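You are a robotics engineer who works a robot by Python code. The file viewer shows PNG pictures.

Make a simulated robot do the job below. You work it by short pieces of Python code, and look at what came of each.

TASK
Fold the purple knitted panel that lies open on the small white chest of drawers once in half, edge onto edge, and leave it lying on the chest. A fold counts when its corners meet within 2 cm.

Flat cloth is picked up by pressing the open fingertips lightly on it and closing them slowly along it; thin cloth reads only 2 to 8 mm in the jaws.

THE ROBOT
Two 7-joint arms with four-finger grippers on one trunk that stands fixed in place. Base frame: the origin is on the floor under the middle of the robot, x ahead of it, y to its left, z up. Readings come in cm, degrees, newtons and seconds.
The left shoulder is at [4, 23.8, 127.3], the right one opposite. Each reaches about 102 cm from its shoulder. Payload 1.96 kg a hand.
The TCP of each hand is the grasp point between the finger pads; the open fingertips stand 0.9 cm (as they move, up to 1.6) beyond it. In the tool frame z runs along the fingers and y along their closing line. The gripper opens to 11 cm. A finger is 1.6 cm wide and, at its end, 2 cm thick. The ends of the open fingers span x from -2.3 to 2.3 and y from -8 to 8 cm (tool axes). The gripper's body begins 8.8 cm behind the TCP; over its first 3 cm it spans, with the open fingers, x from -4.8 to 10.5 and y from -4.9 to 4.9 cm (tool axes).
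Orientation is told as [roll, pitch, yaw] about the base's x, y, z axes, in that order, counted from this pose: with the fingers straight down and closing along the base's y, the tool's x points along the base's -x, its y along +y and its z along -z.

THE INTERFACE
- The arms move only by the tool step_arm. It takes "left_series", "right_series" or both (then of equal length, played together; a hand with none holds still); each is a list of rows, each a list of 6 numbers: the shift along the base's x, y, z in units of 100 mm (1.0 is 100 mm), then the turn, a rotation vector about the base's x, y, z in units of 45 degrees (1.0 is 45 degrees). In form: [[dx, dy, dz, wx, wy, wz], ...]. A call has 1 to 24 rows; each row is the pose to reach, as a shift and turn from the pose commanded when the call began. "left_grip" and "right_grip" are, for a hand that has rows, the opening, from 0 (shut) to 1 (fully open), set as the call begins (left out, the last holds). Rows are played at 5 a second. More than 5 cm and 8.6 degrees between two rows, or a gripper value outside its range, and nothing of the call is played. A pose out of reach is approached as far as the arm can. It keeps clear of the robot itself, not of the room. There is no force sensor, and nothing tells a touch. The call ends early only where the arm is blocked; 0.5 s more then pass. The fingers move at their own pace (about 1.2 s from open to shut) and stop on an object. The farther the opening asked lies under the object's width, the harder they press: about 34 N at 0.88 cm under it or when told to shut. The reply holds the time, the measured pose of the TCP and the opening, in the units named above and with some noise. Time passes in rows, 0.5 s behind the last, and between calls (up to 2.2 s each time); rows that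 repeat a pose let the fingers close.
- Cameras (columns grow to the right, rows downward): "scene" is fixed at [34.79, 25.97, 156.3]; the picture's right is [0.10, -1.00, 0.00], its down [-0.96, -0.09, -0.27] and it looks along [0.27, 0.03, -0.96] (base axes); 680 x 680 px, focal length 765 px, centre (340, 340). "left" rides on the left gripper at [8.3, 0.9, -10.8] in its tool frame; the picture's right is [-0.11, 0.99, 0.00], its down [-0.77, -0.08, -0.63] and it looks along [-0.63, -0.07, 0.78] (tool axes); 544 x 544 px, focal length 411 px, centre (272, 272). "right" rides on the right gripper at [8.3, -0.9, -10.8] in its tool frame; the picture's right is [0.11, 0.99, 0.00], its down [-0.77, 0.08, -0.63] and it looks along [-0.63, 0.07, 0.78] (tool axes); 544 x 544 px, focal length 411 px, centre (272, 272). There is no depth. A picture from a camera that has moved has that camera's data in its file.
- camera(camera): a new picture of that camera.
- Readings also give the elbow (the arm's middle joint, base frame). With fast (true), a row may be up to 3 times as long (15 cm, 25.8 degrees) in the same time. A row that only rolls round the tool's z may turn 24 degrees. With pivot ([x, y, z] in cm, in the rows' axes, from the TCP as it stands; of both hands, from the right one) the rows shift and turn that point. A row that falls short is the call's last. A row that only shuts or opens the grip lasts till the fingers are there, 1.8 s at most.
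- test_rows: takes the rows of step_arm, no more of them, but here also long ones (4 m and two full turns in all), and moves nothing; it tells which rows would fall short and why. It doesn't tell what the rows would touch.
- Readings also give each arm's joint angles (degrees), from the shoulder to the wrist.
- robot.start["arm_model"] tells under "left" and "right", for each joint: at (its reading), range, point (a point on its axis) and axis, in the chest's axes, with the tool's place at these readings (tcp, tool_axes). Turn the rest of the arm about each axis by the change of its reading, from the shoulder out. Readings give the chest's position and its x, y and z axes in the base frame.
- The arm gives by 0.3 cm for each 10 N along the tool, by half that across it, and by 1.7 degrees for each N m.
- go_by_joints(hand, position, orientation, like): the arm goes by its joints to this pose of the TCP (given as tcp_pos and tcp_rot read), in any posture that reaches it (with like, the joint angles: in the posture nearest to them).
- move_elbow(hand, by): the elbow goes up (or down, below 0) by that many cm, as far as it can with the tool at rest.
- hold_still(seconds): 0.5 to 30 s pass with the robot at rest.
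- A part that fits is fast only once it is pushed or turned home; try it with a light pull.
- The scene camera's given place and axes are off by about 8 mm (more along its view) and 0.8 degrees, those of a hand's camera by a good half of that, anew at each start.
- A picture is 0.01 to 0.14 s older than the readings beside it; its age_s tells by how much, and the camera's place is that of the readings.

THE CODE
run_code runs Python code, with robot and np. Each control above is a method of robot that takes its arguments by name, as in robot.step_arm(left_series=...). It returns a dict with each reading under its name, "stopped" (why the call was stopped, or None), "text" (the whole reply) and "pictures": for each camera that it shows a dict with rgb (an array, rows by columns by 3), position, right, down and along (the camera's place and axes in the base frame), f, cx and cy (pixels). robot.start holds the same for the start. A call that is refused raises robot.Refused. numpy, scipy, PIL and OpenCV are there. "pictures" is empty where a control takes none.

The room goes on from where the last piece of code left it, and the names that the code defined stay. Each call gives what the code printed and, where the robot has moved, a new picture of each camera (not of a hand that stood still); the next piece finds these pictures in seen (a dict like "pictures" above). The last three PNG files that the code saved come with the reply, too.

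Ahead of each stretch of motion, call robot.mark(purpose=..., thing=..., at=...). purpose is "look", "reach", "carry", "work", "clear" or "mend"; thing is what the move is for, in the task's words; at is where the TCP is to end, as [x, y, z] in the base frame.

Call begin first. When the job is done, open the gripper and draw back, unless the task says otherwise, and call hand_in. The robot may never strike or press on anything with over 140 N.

Request:
begin()

```text
The code runs in /workdir/runs/start0.
time: 0.0
left_tcp_pos: [45.32, 50.73, 88.04]
left_tcp_rot: [0.0, 0.0, 48.6]
left_gripper_width: 11.01
left_joint angles: [26.1, 70.0, -36.2, 108.4, 104.1, -106.4, 111.5]
left_elbow: [13.76, 64.82, 112.96]
right_tcp_pos: [56.06, -0.21, 94.5]
right_tcp_rot: [0.0, 0.0, 48.4]
right_gripper_width: 10.99
right_joint angles: [72.6, 15.9, -80.9, 95.6, 113.3, -117.6, 68.7]
right_elbow: [45.86, -32.89, 114.93]
chest position: [-0.04, -0.07, 127.36]
chest axes: [[1.0, 0.0, 0.0], [0.0, 1.0, 0.0], [0.0, 0.0, 1.0]]
at 0 s; pictures: scene, right, left
```

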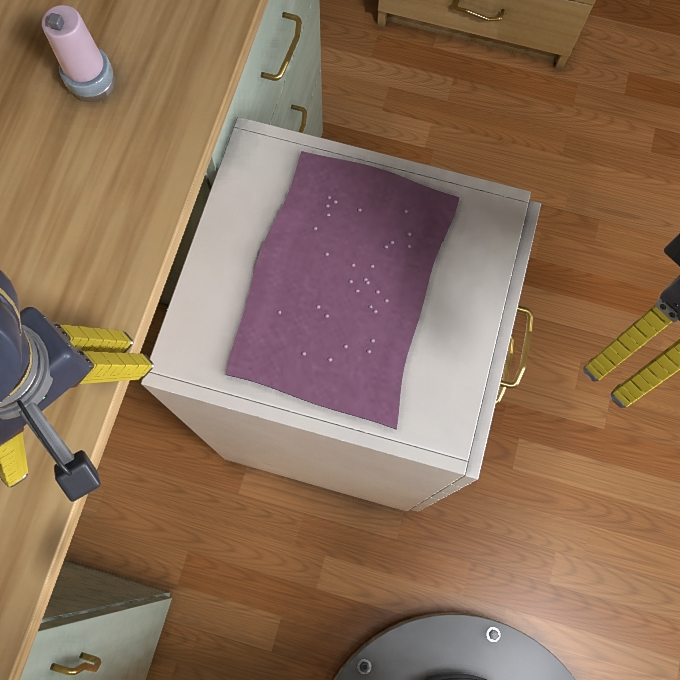

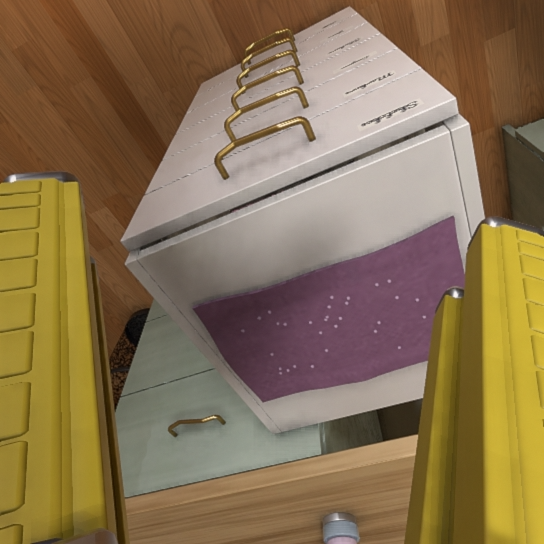

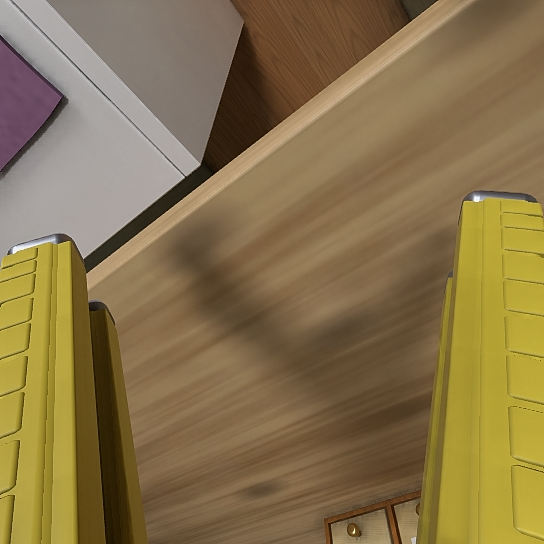

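```python
from PIL import Image
import json
s=robot.start
print(s.keys())
for k,v in s.items():
    if k not in('pictures','text'): print(k,v)
P=s['pictures']
for c,p in P.items():
    print(c,{k:v for k,v in p.items() if k!='rgb'})
    Image.fromarray(p['rgb']).resize((p['rgb'].shape[1]*2,p['rgb'].shape[0]*2),Image.LANCZOS).save(f'{c}0.png')
```

```text
dict_keys(['stopped', 'text', 'time', 'left_tcp_pos', 'left_tcp_rot', 'left_gripper_width', 'left_joint angles', 'left_elbow', 'right_tcp_pos', 'right_tcp_rot', 'right_gripper_width', 'right_joint angles', 'right_elbow', 'chest position', 'chest axes', 'pictures', 'arm_model'])
stopped None
time 0.0
left_tcp_pos [45.32, 50.73, 88.04]
left_tcp_rot [0.0, 0.0, 48.6]
left_gripper_width 11.01
left_joint angles [26.1, 70.0, -36.2, 108.4, 104.1, -106.4, 111.5]
left_elbow [13.76, 64.82, 112.96]
right_tcp_pos [56.06, -0.21, 94.5]
right_tcp_rot [0.0, 0.0, 48.4]
right_gripper_width 10.99
right_joint angles [72.6, 15.9, -80.9, 95.6, 113.3, -117.6, 68.7]
right_elbow [45.86, -32.89, 114.93]
chest position [-0.04, -0.07, 127.36]
chest axes [[1.0, 0.0, 0.0], [0.0, 1.0, 0.0], [0.0, 0.0, 1.0]]
arm_model {'left': {'at': [26.11, 70.02, -36.16, 108.45, 104.11, -106.43, 111.53], 'range': [[-66.0, 170.0], [-23.0, 147.0], [-147.0, 147.0], [2.0, 144.0], [-164.0, 164.0], [-164.0, 164.0], [-172.0, 172.0]], 'point': [[4.0, 16.11, 0.0], [4.0, 23.83, 0.0], [6.0, 36.31, -4.07], [13.86, 64.75, -14.05], [24.93, 62.12, -15.58], [45.29, 50.71, -16.47], [45.29, 50.71, -21.97]], 'axis': [[0.0, -1.0, 0.0], [0.8979, 0.0, 0.4401], [-0.1504, -0.9398, 0.3069], [-0.1958, -0.2759, -0.941], [-0.8717, 0.4886, 0.0381], [-0.772, -0.3925, 0.5001], [0.0, -0.0002, 1.0]], 'slides': [False, False, False, False, False, False, False], 'tcp': [45.29, 50.71, -39.26], 'tool_axes':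 [[-0.663, -0.7486, -0.0002], [-0.7486, 0.663, 0.0001], [0.0, 0.0002, -1.0]]}, 'right': {'at': [72.64, 15.94, -80.92, 95.62, 113.27, -117.6, 68.72], 'range': [[-66.0, 170.0], [-23.0, 147.0], [-147.0, 147.0], [2.0, 144.0], [-164.0, 164.0], [-164.0, 164.0], [-172.0, 172.0]], 'point': [[4.0, -16.11, 0.0], [4.0, -23.83, 0.0], [16.18, -27.48, -3.81], [45.62, -32.84, -12.47], [51.1, -22.76, -12.32], [56.12, -0.06, -10.04], [56.12, -0.06, -15.54]], 'axis': [[0.0, -1.0, 0.0], [-0.2984, 0.0, -0.9544], [0.9177, -0.2746, -0.2869], [0.2533, -0.1517, 0.9554], [0.2146, 0.9718, 0.0974], [0.7711, 0.3945, -0.4998], [0.0004, 0.0001, -1.0]], 'slides': [False, False, False, False, False, False, False], 'tcp': [56.13, -0.06, -32.83], 'tool_axes': [[-0.6642, -0.7475, -0.0004], [-0.7475, 0.6642, -0.0002], [0.0004, 0.0001, -1.0]]}}
scene {'position': array([ 34.79,  25.97, 156.3 ]), 'right': array([ 0.0958, -0.9954,  0.    ]), 'down': array([-0.9574, -0.0922, -0.2736]), 'along': array([ 0.2723,  0.0262, -0.9619]), 'f': 765.3, 'cx': 340.0, 'cy': 340.0, 'age_s': 0.101}
right {'position': array([ 51.3 ,  -6.87, 105.19]), 'right': array([-0.8139,  0.5809,  0.001 ]), 'down': array([0.4514, 0.6313, 0.6307]), 'along': array([ 0.3658,  0.5138, -0.776 ]), 'f': 410.6, 'cx': 272.0, 'cy': 272.0, 'age_s': 0.094}
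left {'position': array([38.86, 44.99, 98.86]), 'right': array([-0.6737,  0.739 ,  0.0008]), 'down': array([0.5744, 0.5228, 0.6298]), 'along': array([ 0.4651,  0.4248, -0.7767]), 'f': 410.6, 'cx': 272.0, 'cy': 272.0, 'age_s': 0.082}
at 0 s; pictures: scene0.png, right0.png, left0.png
```

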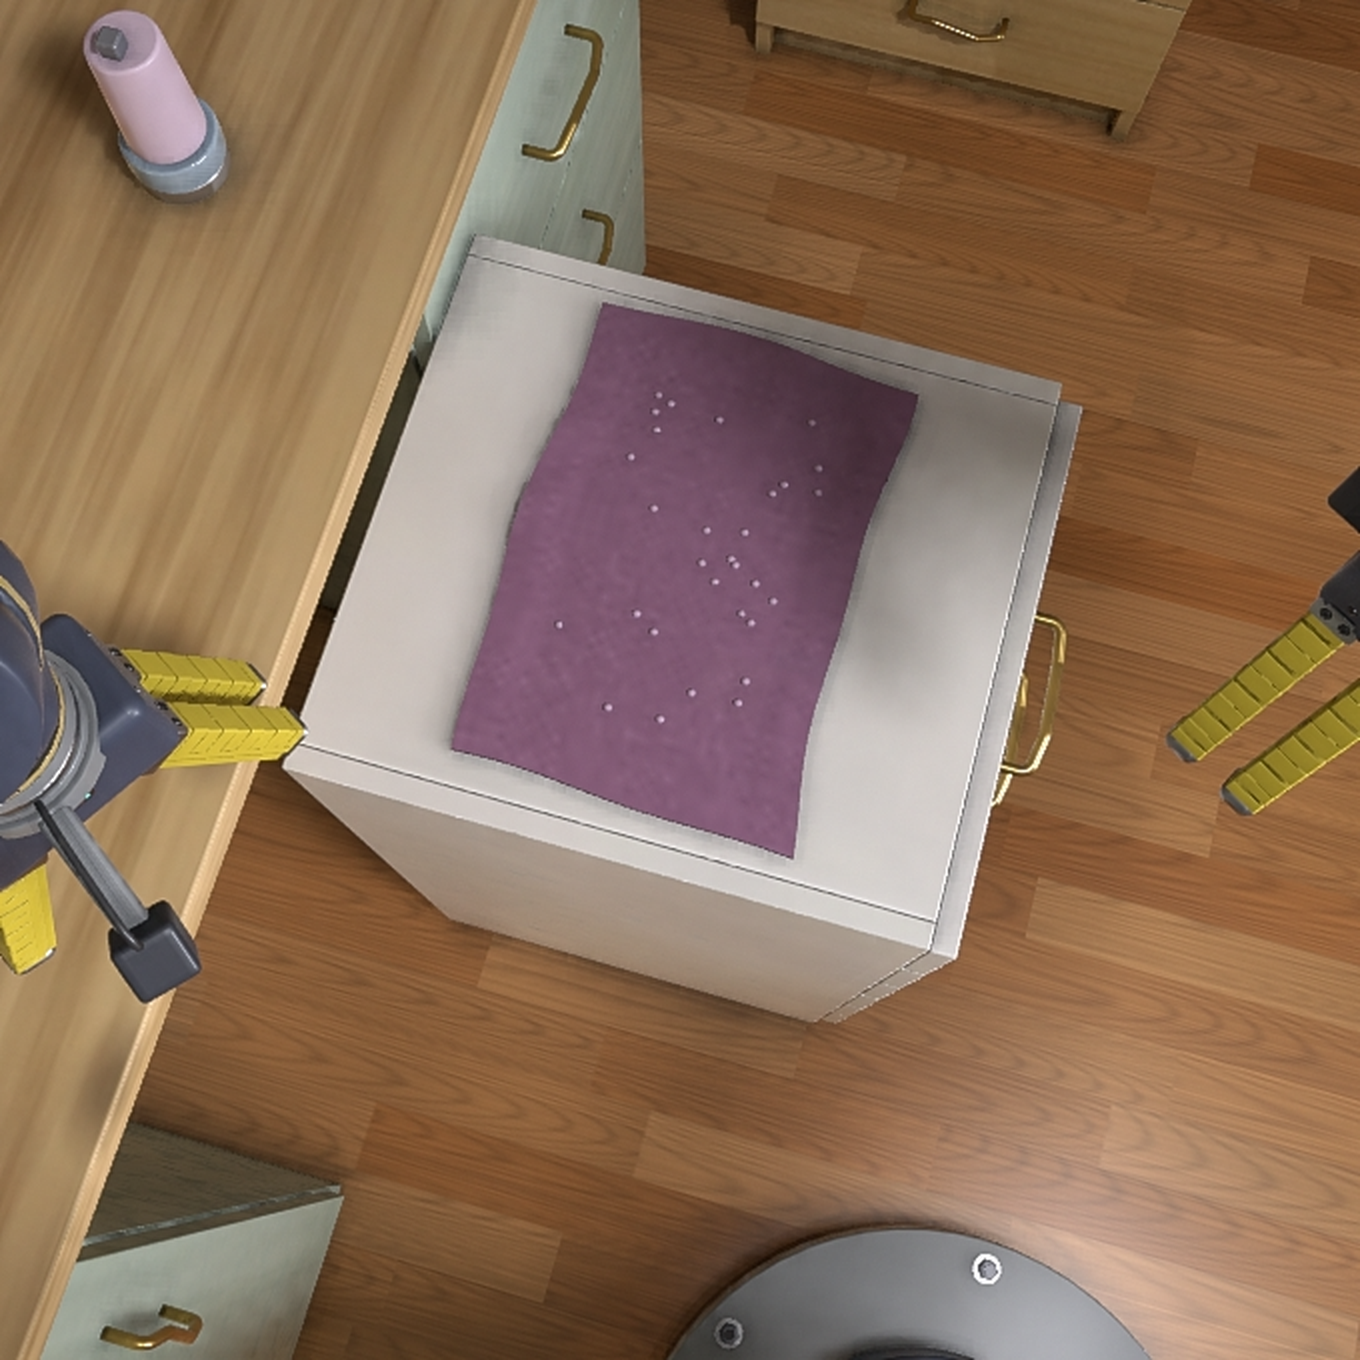

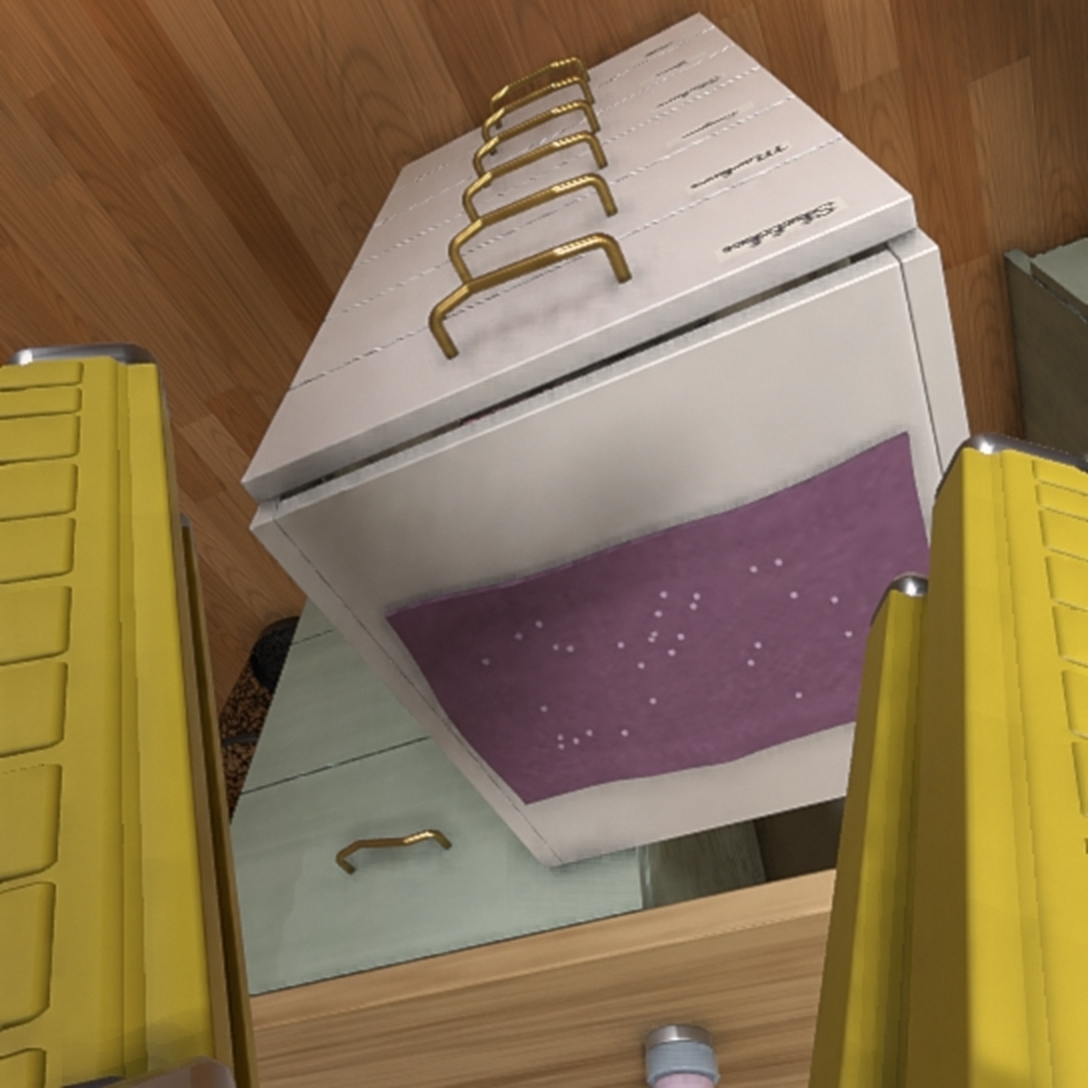

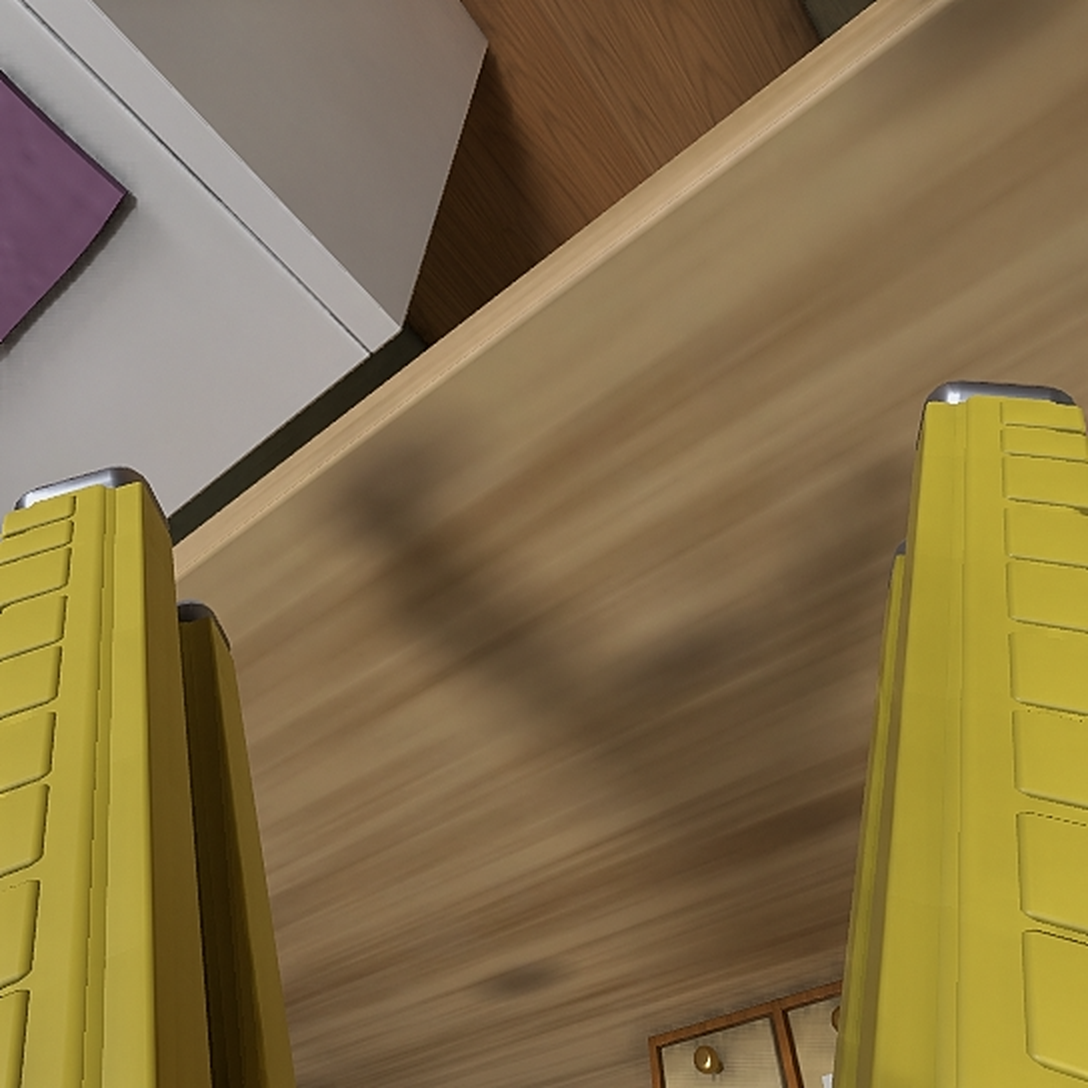

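```python
def ray(p,u,v):
    d=p['along']+p['right']*(u-p['cx'])/p['f']+p['down']*(v-p['cy'])/p['f']
    return np.array(p['position'],float),d/np.linalg.norm(d)
def tri(obs):
    A=np.zeros((3,3));b=np.zeros(3);R=[]
    for p,u,v in obs:
        o,d=ray(p,u,v);M=np.eye(3)-np.outer(d,d);A+=M;b+=M@o;R.append((o,M))
    x=np.linalg.solve(A,b)
    return x,[round(float(np.linalg.norm(M@(x-o))),2) for o,M in R]
def onz(p,u,v,z):
    o,d=ray(p,u,v);return o+d*(z-o[2])/d[2]
def proj(p,x):
    r=np.array(x)-p['position'];z=r@p['along']
    return np.array([p['cx']+p['f']*(r@p['right'])/z,p['cy']+p['f']*(r@p['down'])/z])
np.set_printoptions(precision=2,suppress=True)
S,R_,L_=P['scene'],P['right'],P['left']
pairs={'FL':[(S,603,303),(R_,526,804)],'FR':[(S,918,395),(R_,385,616)],'NR':[(S,794,857),(R_,908,432)],'NL':[(S,451,749),(L_,129,194)],
'cFL':[(S,476,235),(R_,552,867)],'cFR':[(S,1061,384),(R_,250,524)],'cNR':[(S,930,950),(R_,937,246)],'cNL':[(S,284,766),(L_,402,329)],
'b1':[(S,812,423),(R_,486,662)],'b2':[(S,559,625),(R_,798,695)],'b3':[(S,746,681),(R_,754,569)],'b4':[(S,654,509),(R_,653,701)],'b5':[(S,631,457),(R_,625,733)],'b6':[(S,661,719),(R_,835,600)],
'floorNL':[(S,450,917),(L_,488,42)],'floorNR':[(S,838,1022),(R_,699,13)]}
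for k,o in pairs.items():
    print(k,*tri([(p,u/2,v/2) for p,u,v in o]))
```

```text
FL [83.13 35.48 70.37] [0.01, 0.01]
FR [78.84 15.43 69.99] [0.05, 0.05]
NR [49.19 20.86 70.41] [0.19, 0.19]
NL [53.27 40.67 72.15] [0.1, 0.1]
cFL [87.07 44.13 70.18] [0.2, 0.2]
cFR [80.98  6.42 68.93] [0.07, 0.07]
cNR [44.85 12.88 70.02] [0.12, 0.12]
cNL [51.46 49.85 71.65] [0.26, 0.26]
b1 [76.2  21.83 70.28] [0.03, 0.03]
b2 [61.71 35.72 70.5 ] [0.04, 0.04]
b3 [59.29 24.47 70.45] [0.11, 0.11]
b4 [69.59 30.9  70.42] [0.03, 0.03]
b5 [72.81 32.63 70.42] [0.04, 0.04]
b6 [56.51 29.16 70.61] [0.1, 0.1]
floorNL [50.52 49.   13.3 ] [0.12, 0.12]
floorNR [44.72 11.49  4.73] [0.2, 0.2]
at 0 s; pictures: none, as the robot has not moved
```

```python
import cv2
def avg(cam,n=6):
    ps=[robot.camera(camera=cam)['pictures'][cam] for i in range(n)]
    p=dict(ps[0]);p['rgb']=np.mean([q['rgb'] for q in ps],0).astype(np.uint8)
    for k in('position','right','down','along'):p[k]=np.mean([q[k] for q in ps],0)
    return p
def crop(p,box,s,name,gain=1.0):
    im=Image.fromarray(np.clip(p['rgb']*gain,0,255).astype(np.uint8)).crop(box)
    im.resize((im.width*s,im.height*s),Image.BICUBIC).save(name)
S0=avg('scene');R0=avg('right');L0=avg('left')
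crop(S0,(205,135,485,445),4,'a.png',1.2)
crop(R0,(175,195,475,420),4,'b.png',1.3)
crop(L0,(0,0,130,200),6,'c.png',1.3)
print(tri([(S,110/2,40/2),(R_,680/2,1200/2)]))
```

```text
(array([86.56, 60.78, 88.43]), [0.65, 0.65])
at 0 s; pictures: a.png, b.png, c.png
```

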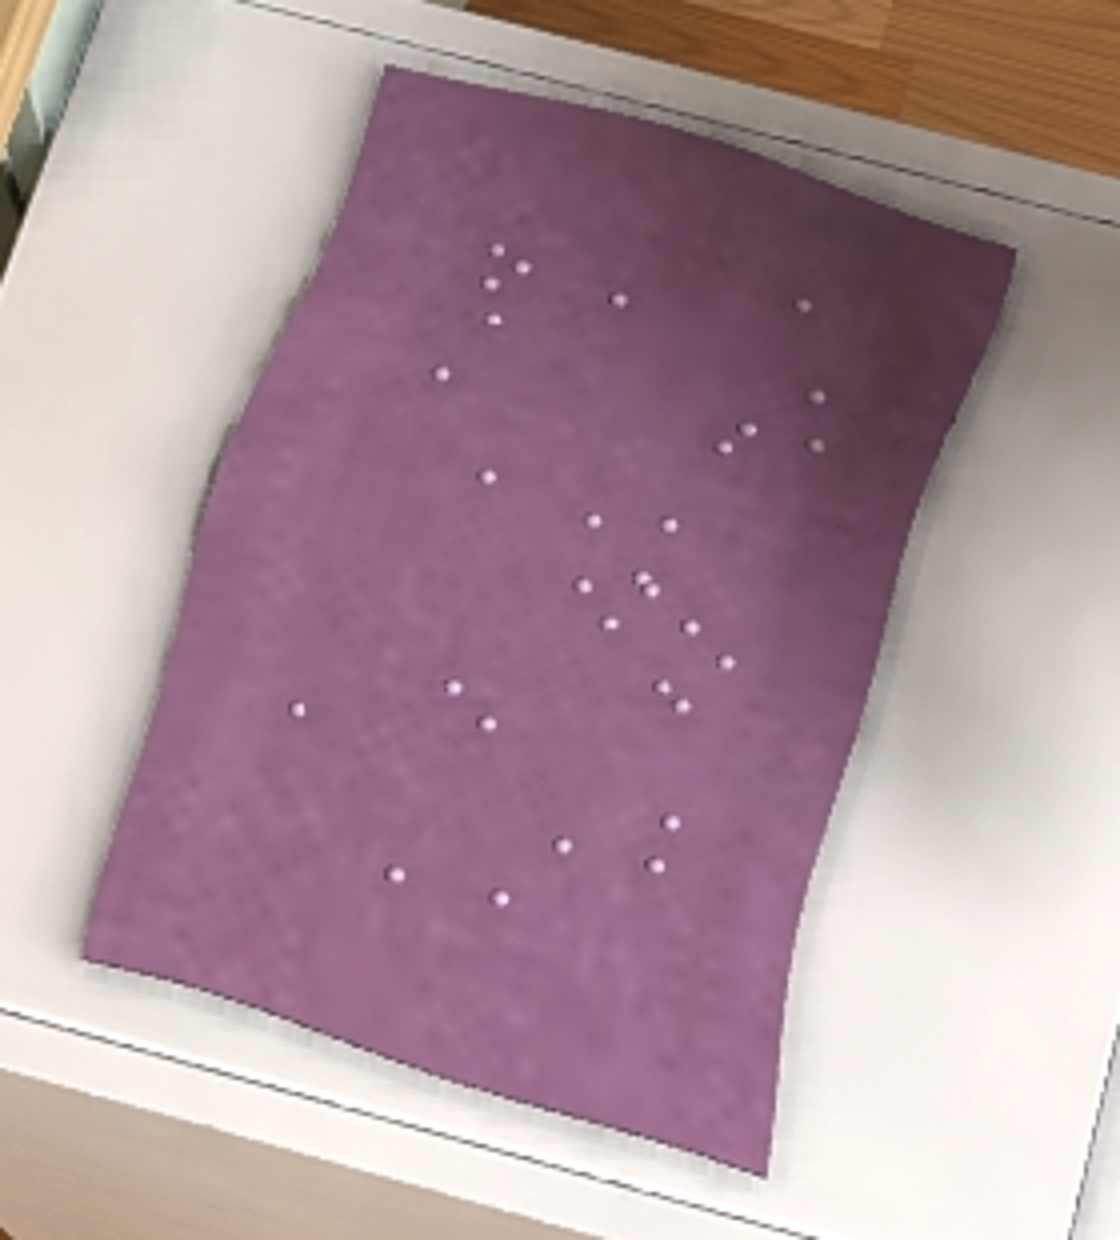

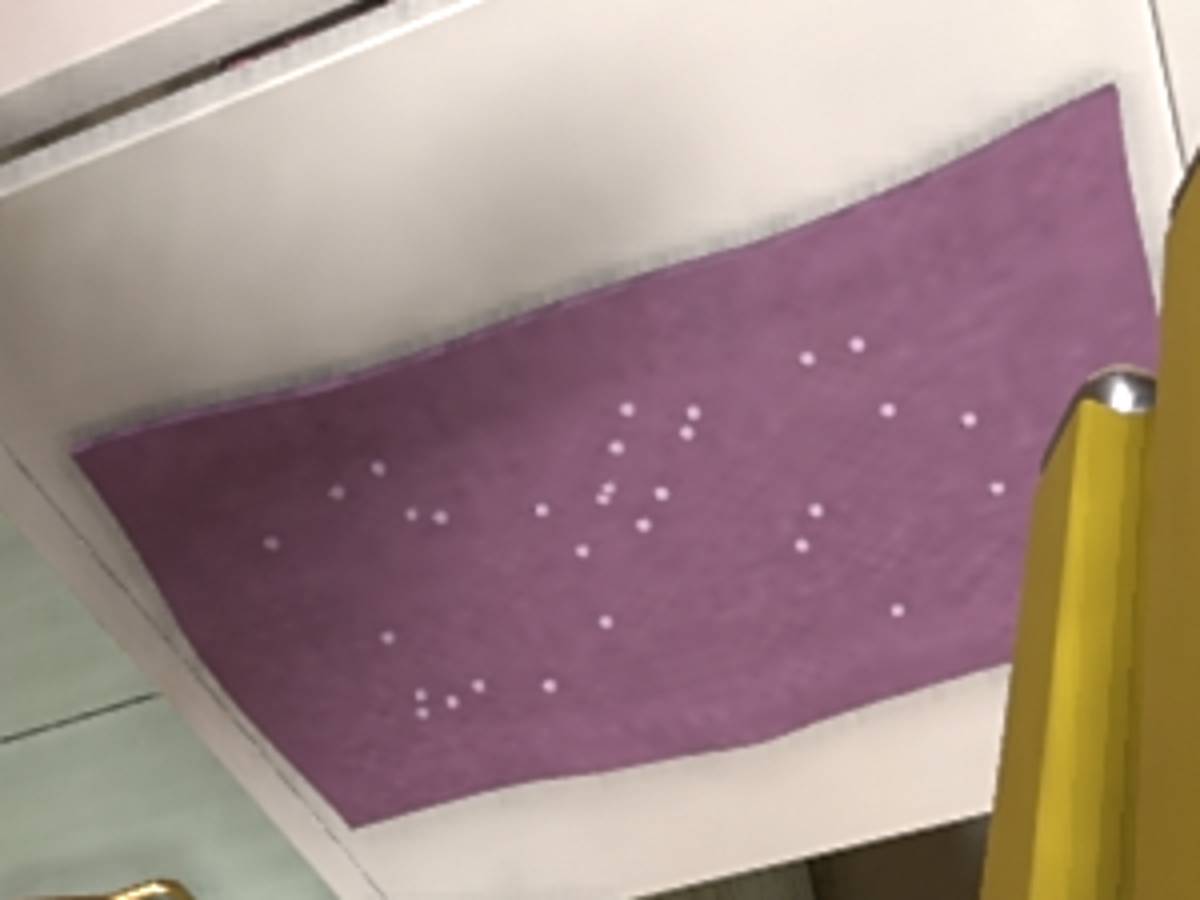

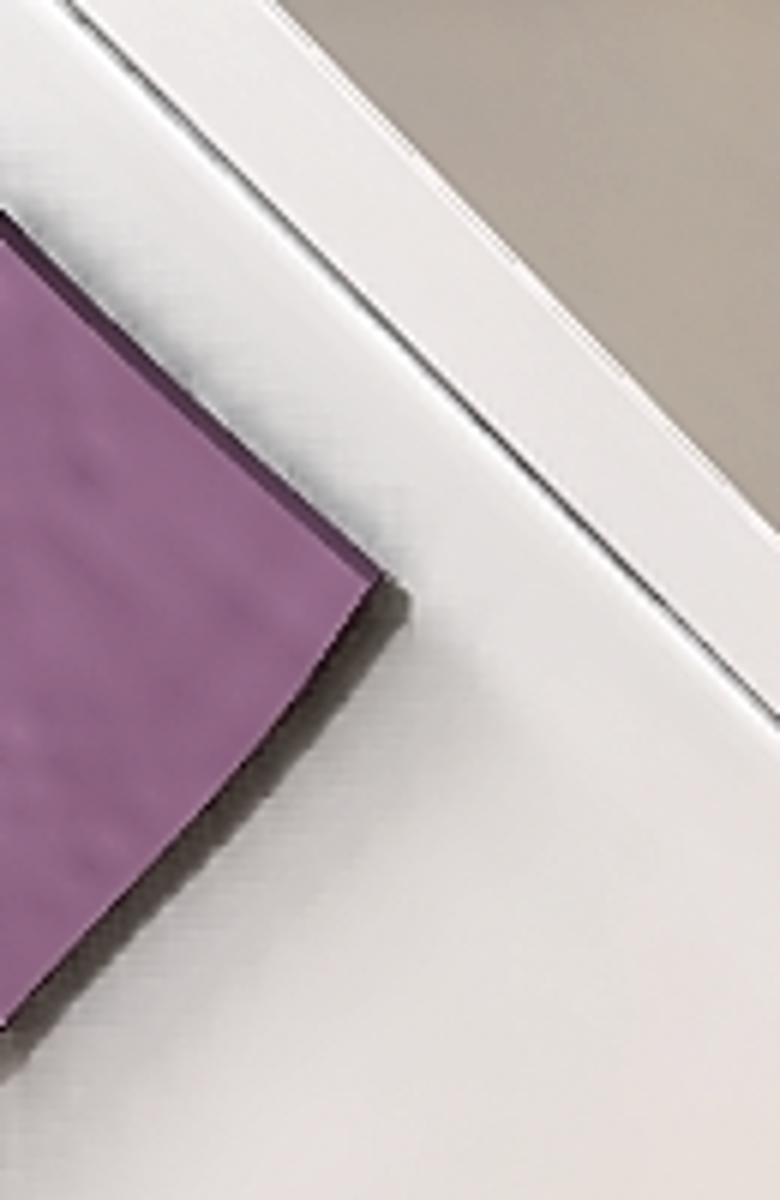

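```python
from scipy.spatial.transform import Rotation as Rot, Slerp
R00=np.diag([-1.,1,-1])
def rpy2R(r): return Rot.from_euler('xyz',r,degrees=True).as_matrix()@R00
def R2rpy(R): return Rot.from_matrix(R@R00).as_euler('xyz',degrees=True)
cmd={h:[np.array(s[h+'_tcp_pos'],float),rpy2R(s[h+'_tcp_rot'])] for h in('left','right')}
def row(h,p,R):
    p0,R0_=cmd[h]
    return list((np.array(p)-p0)/10)+list(Rot.from_matrix(R@R0_.T).as_rotvec(degrees=True)/45)
ya=-10.3
U=np.array([np.cos(np.radians(ya)),np.sin(np.radians(ya)),0]);V=np.array([-U[1],U[0],0]);Z=np.array([0,0,1.])
def ori(h,fwd=0,lean=0,dy=0):
    # fwd>0: fingers point toward +U ; lean>0: fingers point toward +V
    R=rpy2R([0,0,(ya-90 if h=='left' else ya+90)+dy])
    return Rot.from_rotvec(-V*np.radians(fwd)).as_matrix()@Rot.from_rotvec(U*np.radians(lean)).as_matrix()@R
# desk edge
def plane(p,a,b):
    o,d1=ray(p,*a);_,d2=ray(p,*b);n=np.cross(d1,d2);return n/np.linalg.norm(n),o
n1,o1=plane(S,(524/2,0),(18/2,1340/2))
for (p,u,v) in[(R_,260/2,1020/2),(R_,825/2,905/2),(L_,200/2,585/2),(L_,940/2,5/2)]:
    o,d=ray(p,u,v);t=((o1-o)@n1)/(d@n1);print('desk',o+t*d)
NL=onz(S,451/2,749/2,70.5);NR=onz(S,794/2,857/2,70.5);print(NL,NR)
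gl=NL+U*3-V*2.6;gr=NR+U*3+V*2.6
def T(lp,rp):
    r=robot.test_rows(left_series=[row('left',*a) for a in lp],right_series=[row('right',*a) for a in rp])
    print(r['text'])
lp=[(gl+Z*8,ori('left')),(gl+Z*1.3,ori('left')),(gl+Z*12-U*5,ori('left')),(gl+Z*3+U*12,ori('left'))]
rp=[(gr+Z*8,ori('right')),(gr+Z*1.3,ori('right')),(gr+Z*12-U*5,ori('right')),(gr+Z*3+U*12,ori('right',15))]
T(lp,rp)
```

```text
desk [113.08  39.27  77.27]
desk [67.07 47.77 77.68]
desk [58.38 48.55 80.1 ]
desk [ 43.7   36.04 123.16]
[53.71 41.03 70.5 ] [49.36 20.91 70.5 ]
right hand would fall short: row 4 (row 4: the arm would meet the robot's body; short by 2.3 cm and 2.0 degrees; no clear posture reaches the last pose from here; it does with the tool turned by [29.0, -5.0, 8.0] degrees about the base axes)
at 0 s; pictures: scene
```

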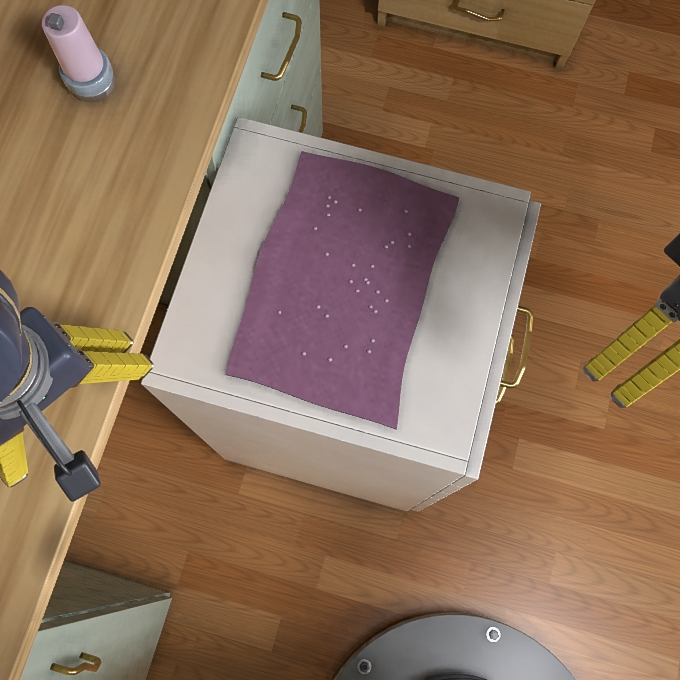

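```python
def T(lp,rp):
    kw={}
    if lp: kw['left_series']=[row('left',*a) for a in lp]
    if rp: kw['right_series']=[row('right',*a) for a in rp]
    return robot.test_rows(**kw)['text']
for du,dv in[(8,0),(10,0),(12,0),(12,-4),(15,-4)]:
  for fwd,lean in[(0,0),(0,20),(0,35),(15,20),(15,35),(30,20)]:
    rp=[(gr+Z*8,ori('right')),(gr+Z*1.3,ori('right')),(gr+Z*12-U*5,ori('right',0,lean)),(gr+Z*2.5+U*du+V*dv,ori('right',fwd,lean))]
    print(du,dv,fwd,lean,T(None,rp)[:130].replace('\n',' '))
```

```text
8 0 0 0 right hand would fall short: row 4 (row 4: the arm would meet the robot's body; short by 3.1 cm and 0.0 degrees; no clear posture 
8 0 0 20 every row is in reach
8 0 0 35 every row is in reach
8 0 15 20 every row is in reach
8 0 15 35 every row is in reach
8 0 30 20 every row is in reach
10 0 0 0 right hand would fall short: row 4 (row 4: the arm would meet the robot's body; short by 4.8 cm and 0.0 degrees; no clear posture 
10 0 0 20 every row is in reach
10 0 0 35 every row is in reach
10 0 15 20 every row is in reach
10 0 15 35 every row is in reach
10 0 30 20 every row is in reach
12 0 0 0 right hand would fall short: row 4 (row 4: the arm would meet the robot's body; short by 6.1 cm and 0.0 degrees; no clear posture 
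12 0 0 20 every row is in reach
12 0 0 35 every row is in reach
12 0 15 20 every row is in reach
12 0 15 35 every row is in reach
12 0 30 20 every row is in reach
12 -4 0 0 right hand would fall short: row 4 (row 4: the arm would meet the robot's body; short by 1.0 cm and 0.0 degrees; no clear posture 
12 -4 0 20 every row is in reach
12 -4 0 35 every row is in reach
12 -4 15 20 every row is in reach
12 -4 15 35 every row is in reach
12 -4 30 20 every row is in reach
15 -4 0 0 right hand would fall short: row 4 (row 4: the arm would meet the robot's body; short by 4.1 cm and 0.0 degrees; no clear posture 
15 -4 0 20 every row is in reach
15 -4 0 35 every row is in reach
15 -4 15 20 every row is in reach
15 -4 15 35 every row is in reach
15 -4 30 20 every row is in reach
at 0 s; pictures: scene
```

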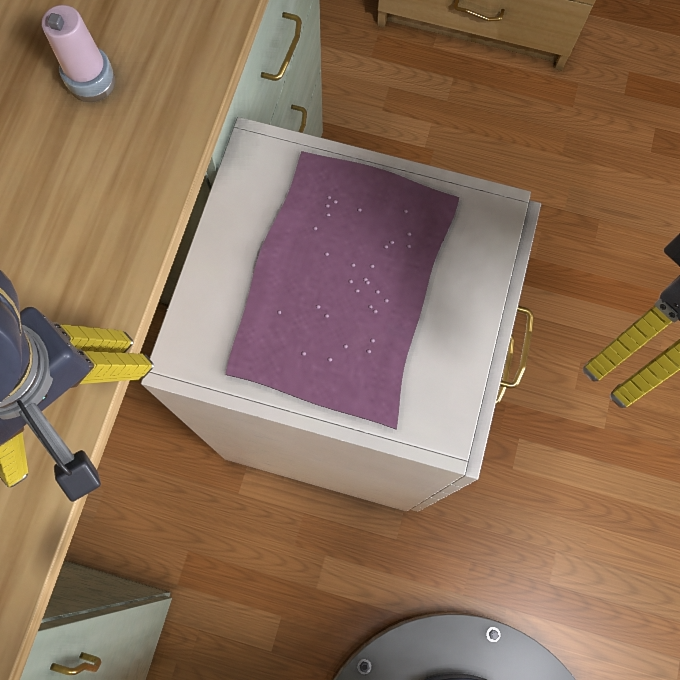

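```python
for du,dv in[(10,0),(12,0),(14,0),(16,0),(18,0),(12,-3),(14,-3),(16,-3),(18,-3)]:
  out=[]
  for fwd in(0,10,20):
    ok=None
    for lean in(0,5,10,15,20,25,30,35):
      rp=[(gr+Z*8,ori('right')),(gr+Z*1.3,ori('right')),(gr+Z*12-U*5,ori('right',0,lean)),(gr+Z*2.5+U*du+V*dv,ori('right',fwd,lean))]
      lp=[(gl+Z*8,ori('left')),(gl+Z*1.3,ori('left')),(gl+Z*12-U*5,ori('left',0,0)),(gl+Z*2.5+U*du+V*dv,ori('left',fwd,0))]
      if T(lp,rp).startswith('every'): ok=lean;break
    out.append(ok)
  print(du,dv,out)
```

```text
10 0 [10, 5, 0]
12 0 [15, 5, 5]
14 0 [20, 10, 5]
16 0 [30, 15, 10]
18 0 [None, 25, 15]
12 -3 [5, 0, 0]
14 -3 [10, 5, 0]
16 -3 [20, 5, 0]
18 -3 [25, 10, 5]
at 0 s; pictures: scene
```

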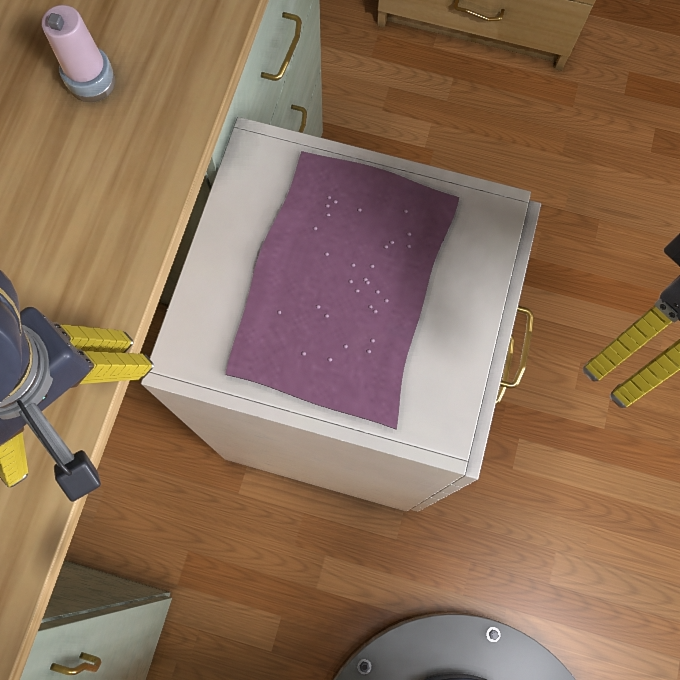

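```python
log=[]
def ease(n,a=0.25):
    t=(np.arange(n)+.5)/n;v=np.minimum(1,np.minimum(t,1-t)/a);c=np.cumsum(v);return c/c[-1]
def seg(h,p,R,n,a=0.25):
    p0,Ra=cmd[h];sl=Slerp([0,1],Rot.from_matrix([Ra,R]))
    return [(p0+(np.array(p)-p0)*t,sl(min(t,1)).as_matrix()) for t in ease(n,a)]
def play(lp=None,rp=None,lg=None,rg=None):
    kw={}
    if lp: kw['left_series']=[row('left',*a) for a in lp]
    if rp: kw['right_series']=[row('right',*a) for a in rp]
    if lg is not None: kw['left_grip']=lg
    if rg is not None: kw['right_grip']=rg
    r=robot.step_arm(**kw)
    if lp: cmd['left']=[np.array(lp[-1][0]),lp[-1][1]]
    if rp: cmd['right']=[np.array(rp[-1][0]),rp[-1][1]]
    log.append(r)
    print('t',r['time'],'stopped',r['stopped'])
    for h in('left','right'):
        print(' ',h,r[h+'_tcp_pos'],r[h+'_tcp_rot'],'w',r[h+'_gripper_width'],'err',np.array(r[h+'_tcp_pos'])-cmd[h][0])
    return r
hl=np.array([gl[0],gl[1],78.]);hr=np.array([gr[0],gr[1],78.])
n=22
lp=seg('left',hl,ori('left'),n,0.15);rp=seg('right',hr,ori('right'),n,0.3)
# left hand keeps its height until it is off the desk
e=ease(n,0.15)
lp=[(np.array([p[0],p[1],88.04+(78-88.04)*t**2.5]),R) for (p,R),t in zip(lp,e)]
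print(T(lp,rp))
if T(lp,rp).startswith('every'):
    robot.mark(purpose='reach',thing='near corners of the purple knitted panel',at=[float(x) for x in hl])
    r=play(lp,rp,0.39,0.39)
    print(r['text'])
```

```text
every row is in reach
t 4.9 stopped None
  left [56.1, 37.96, 78.04] [-0.1, -0.1, -100.3] w 4.41 err [-0.09  0.03  0.04]
  right [52.83, 23.08, 77.99] [-0.2, -0.2, 79.5] w 4.44 err [ 0.05  0.15 -0.01]
time: 4.9
left_tcp_pos: [56.1, 37.96, 78.04]
left_tcp_rot: [-0.1, -0.1, -100.3]
left_gripper_width: 4.41
left_joint angles: [31.2, 40.6, -35.1, 91.1, 90.0, -119.5, -32.8]
left_elbow: [24.47, 51.21, 99.1]
right_tcp_pos: [52.83, 23.08, 77.99]
right_tcp_rot: [-0.2, -0.2, 79.5]
right_gripper_width: 4.44
right_joint angles: [57.2, -16.0, -82.2, 56.2, 86.8, -103.4, 24.1]
right_elbow: [38.98, -8.68, 105.17]
left joints allow a turn about the tool's z of: [140.0, -200.0]
right joints allow a turn about the tool's z of: [150.0, -190.0]
chest position: [-0.03, -0.08, 127.36]
chest axes: [[1.0, 0.0, -0.0001], [0.0, 1.0, 0.0001], [0.0001, -0.0001, 1.0]]
at 5 s; pictures: scene, right, left
```

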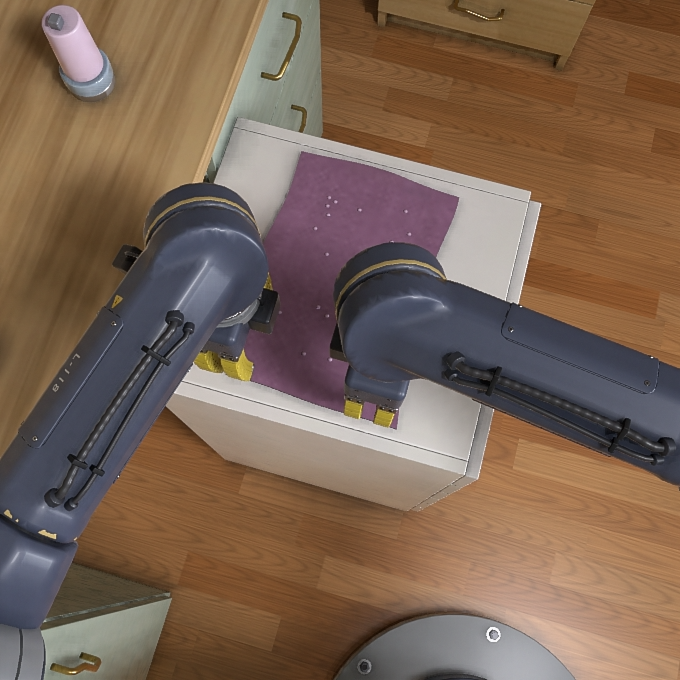

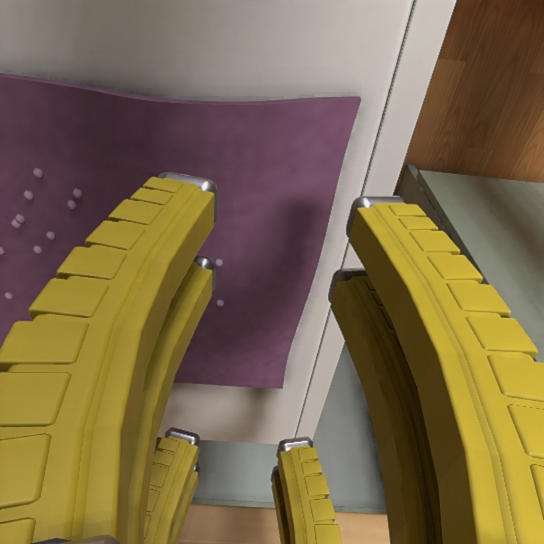

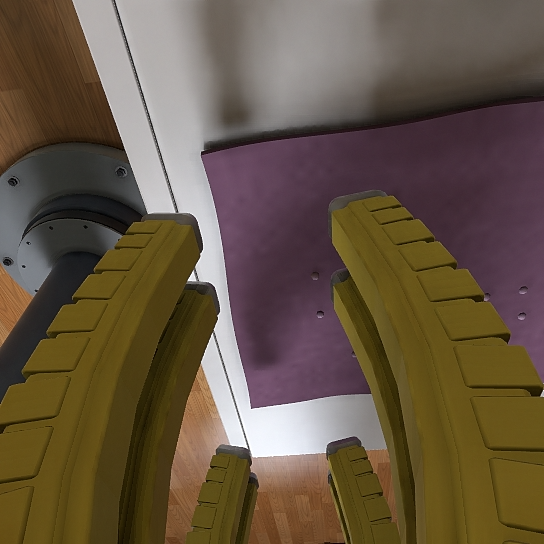

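```python
R1=avg('right');L1=avg('left');S1=avg('scene')
crop(R1,(0,0,544,544),2,'a.png',1.2);crop(L1,(0,0,544,544),2,'b.png',1.5)
for p in(R1,L1):print({k:v for k,v in p.items() if k!='rgb'})
```

```text
{'position': array([52.19, 14.57, 88.64]), 'right': array([-1.  ,  0.08, -0.  ]), 'down': array([0.06, 0.77, 0.63]), 'along': array([ 0.05,  0.63, -0.77]), 'f': 410.6, 'cx': 272.0, 'cy': 272.0, 'age_s': 0.084}
{'position': array([58.36, 45.85, 88.77]), 'right': array([ 0.96, -0.28, -0.  ]), 'down': array([-0.22, -0.75,  0.63]), 'along': array([-0.18, -0.6 , -0.78]), 'f': 410.6, 'cx': 272.0, 'cy': 272.0, 'age_s': 0.105}
at 5 s; pictures: a.png, b.png
```

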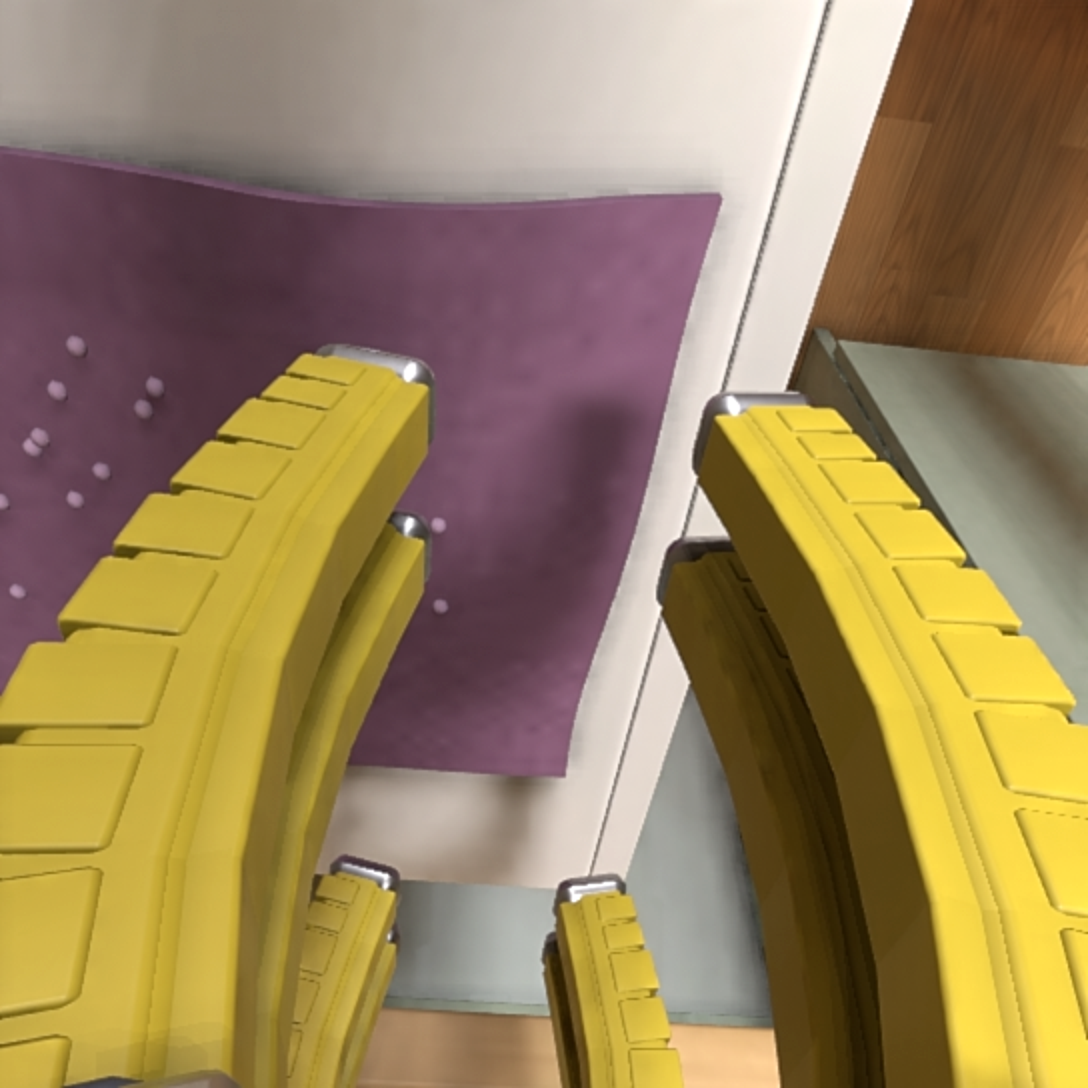

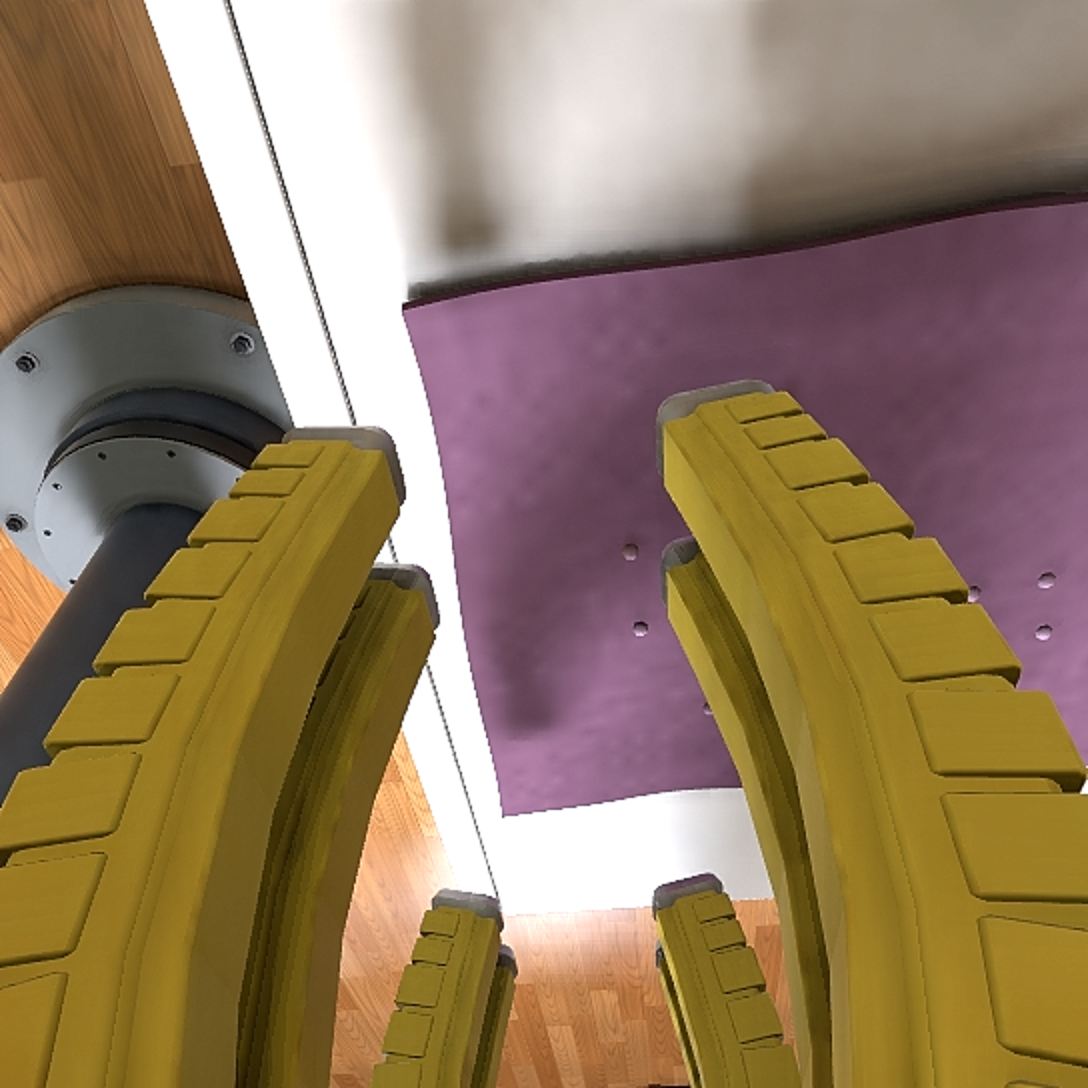

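```python
from scipy.optimize import least_squares
sb=dict(A=(397,875),B=(502,898),C=(563,846),D=(657,866),E=(672,823),F=(298,709),G=(454,687),H=(488,723),I=(683,706),J=(663,687),K=(727,662),L=(692,627),M=(611,624),N=(585,586),O=(652,591),O2=(643,579),P=(670,525),Q=(594,521),Rr=(489,477),T1=(442,374),T2=(804,305),T3=(619,300),NL=(83,957),NR=(767,1176),FL=(386,66),FR=(1016,251))
rb=dict(A=(997,488),B=(968,419),C=(888,410),D=(857,344),E=(807,358),F=(897,610),G=(801,546),H=(816,510),I=(693,412),J=(686,433),K=(627,409),L=(616,447),M=(661,493),N=(643,525),O=(609,488),O2=(602,499),P=(541,510),Q=(582,551),Rr=(606,622),T1=(549,686),T2=(271,543),T3=(388,637),NR=(1115,88),FR=(72,454),FL=(352,828))
r1=dict(K=(76,346),L=(57,390),I=(154,385),J=(143,408),O=(39,437),O2=(32,447),M=(101,470),N=(75,499),Q=(17,592),B=(438,525),A=(440,606),NR=(721,197),NL=(565,777))
l1=dict(A=(630,551),B=(640,628),NL=(403,310),NR=(503,816))
obs=[]
for k,(u,v) in sb.items():obs.append(('scene',S0,k,205+u/4,135+v/4))
for k,(u,v) in rb.items():obs.append(('right',R0,k,175+u/4,195+v/4))
for k,(u,v) in r1.items():obs.append(('right',R1,k,u/2,v/2))
for k,(u,v) in l1.items():obs.append(('left',L1,k,u/2,v/2))
obs.append(('left',L0,'NL',376/6,584/6))
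for k,o in [('cNL',[('scene',S0,284,766),('left',L0,402,329)]),('cFL',[('scene',S0,476,235),('right',R0,552,867)]),('cNR',[('scene',S0,930,950),('right',R0,937,246)]),('cFR',[('scene',S0,1061,384),('right',R0,250,524)])]:
    for c,p,u,v in o:obs.append((c,p,k,u/2,v/2))
def corr(p,c):
    M=np.array([p['right'],p['down'],p['along']]).T
    q=dict(p);q['position']=p['position']+M@c[:3];M2=M@Rot.from_rotvec(np.radians(c[3:])).as_matrix()
    q['right'],q['down'],q['along']=M2.T;return q
def BA(obs):
    names=sorted({o[2] for o in obs})
    X0=np.array([tri([(o[1],o[3],o[4]) for o in obs if o[2]==k])[0] for k in names])
    cams=['scene','left','right']
    def f(x):
        C=dict(zip(cams,x[:18].reshape(3,6)));X=dict(zip(names,x[21:].reshape(-1,3)));zb,zc,zt=x[18:21]
        res=[];cache={}
        for c,p,k,u,v in obs:
            if id(p) not in cache:cache[id(p)]=corr(p,C[c])
            res+=list((proj(cache[id(p)],X[k])-[u,v])/(0.7 if k[0]!='c' else 1.5))
        for c in cams:
            sg=1 if c=='scene' else .55
            res+=list(C[c][:3]/(0.55*sg))+list(C[c][3:]/(0.5*sg))
        for k in names:
            res.append((X[k][2]-(zt if k[0]=='c' else zc if k in('NL','NR','FL','FR') else zb))/0.08)
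        return np.array(res)
    o=least_squares(f,np.r_[np.zeros(18),70.5,70.3,70,X0.ravel()])
    cov=np.linalg.inv(o.jac.T@o.jac)
    print('rms',np.sqrt(np.mean(o.fun**2)),'z bead,cloth,top',o.x[18:21],np.sqrt(np.diag(cov))[18:21])
    return dict(zip(cams,o.x[:18].reshape(3,6))),dict(zip(names,o.x[21:].reshape(-1,3)))
C,X=BA(obs)
print(C)
for k in('NL','NR','FL','FR','cNL','cNR','cFL','cFR'):print(k,X[k])
for k in 'GHMNDEJ':print(k,proj(corr(L1,C['left']),X[k])*2)
```

```text
rms 2.4220961263804375 z bead,cloth,top [71.   70.96 70.47] [0.22 0.22 0.29]
{'scene': array([ 0.32, -0.23,  0.46, -0.36,  0.24, -0.61]), 'left': array([ 0.14, -0.35, -0.43,  0.15, -0.08,  0.21]), 'right': array([-0.24,  0.19,  0.16,  0.24,  0.37, -0.39])}
NL [53.37 39.98 70.97]
NR [49.18 20.16 71.  ]
FL [82.25 34.83 70.94]
FR [78.04 15.06 70.94]
cNL [51.34 49.49 70.47]
cNR [44.89 12.35 70.49]
cFL [86.22 43.47 70.47]
cFR [79.89  6.2  70.45]
G [839.39 534.58]
H [805.87 571.46]
M [928.76 626.88]
N [966.83 598.81]
D [706.72 710.41]
E [747.92 708.79]
J [871.43 674.77]
at 5 s; pictures: none, as the robot has not moved
```

```python
def resid(obs,C,X,th=1.0):
    for c,p,k,u,v in obs:
        e=proj(corr(p,C[c]),X[k])-[u,v]
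        if np.linalg.norm(e)>th:print(c,np.round(p['position'],0),k,e)
resid(obs,C,X)
```

```text
scene [ 35.  26. 156.] I [1.26 0.52]
scene [ 35.  26. 156.] J [1.39 0.53]
scene [ 35.  26. 156.] K [0.93 0.75]
scene [ 35.  26. 156.] L [1.02 0.77]
scene [ 35.  26. 156.] M [1.22 0.46]
scene [ 35.  26. 156.] N [1.21 0.52]
scene [ 35.  26. 156.] O [1.16 0.48]
scene [ 35.  26. 156.] O2 [1.16 0.53]
scene [ 35.  26. 156.] Q [-11.86  -2.57]
scene [ 35.  26. 156.] NL [ 0.95 -0.77]
right [ 51.  -7. 105.] A [-1.29 -1.3 ]
right [ 51.  -7. 105.] B [-1.14 -1.14]
right [ 51.  -7. 105.] I [-0.66 -1.1 ]
right [ 51.  -7. 105.] J [-0.42 -1.25]
right [ 51.  -7. 105.] L [-0.19 -1.1 ]
right [ 51.  -7. 105.] M [-0.51 -1.14]
right [ 51.  -7. 105.] N [-0.45 -1.24]
right [ 51.  -7. 105.] O [-0.59 -1.22]
right [ 51.  -7. 105.] O2 [-0.15 -1.46]
right [ 51.  -7. 105.] Q [ 7.55 10.62]
right [ 51.  -7. 105.] NR [-1.2  -0.56]
right [52. 15. 89.] L [-0.33  1.03]
right [52. 15. 89.] I [-0.04  1.09]
right [52. 15. 89.] J [-0.16  1.23]
right [52. 15. 89.] O [-0.08  1.15]
right [52. 15. 89.] O2 [-0.3   1.25]
right [52. 15. 89.] M [-0.08  1.2 ]
right [52. 15. 89.] N [-0.15  1.3 ]
right [52. 15. 89.] Q [ -1.21 -12.3 ]
right [52. 15. 89.] B [0.31 1.13]
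right [52. 15. 89.] A [0.51 1.37]
right [52. 15. 89.] NL [1.16 0.26]
scene [ 35.  26. 156.] cFL [-0.56  0.91]
right [ 51.  -7. 105.] cFL [-1.26  0.28]
scene [ 35.  26. 156.] cNR [-1.12 -0.22]
scene [ 35.  26. 156.] cFR [0.98 1.41]
right [ 51.  -7. 105.] cFR [-0.32  1.88]
at 5 s; pictures: none, as the robot has not moved
```

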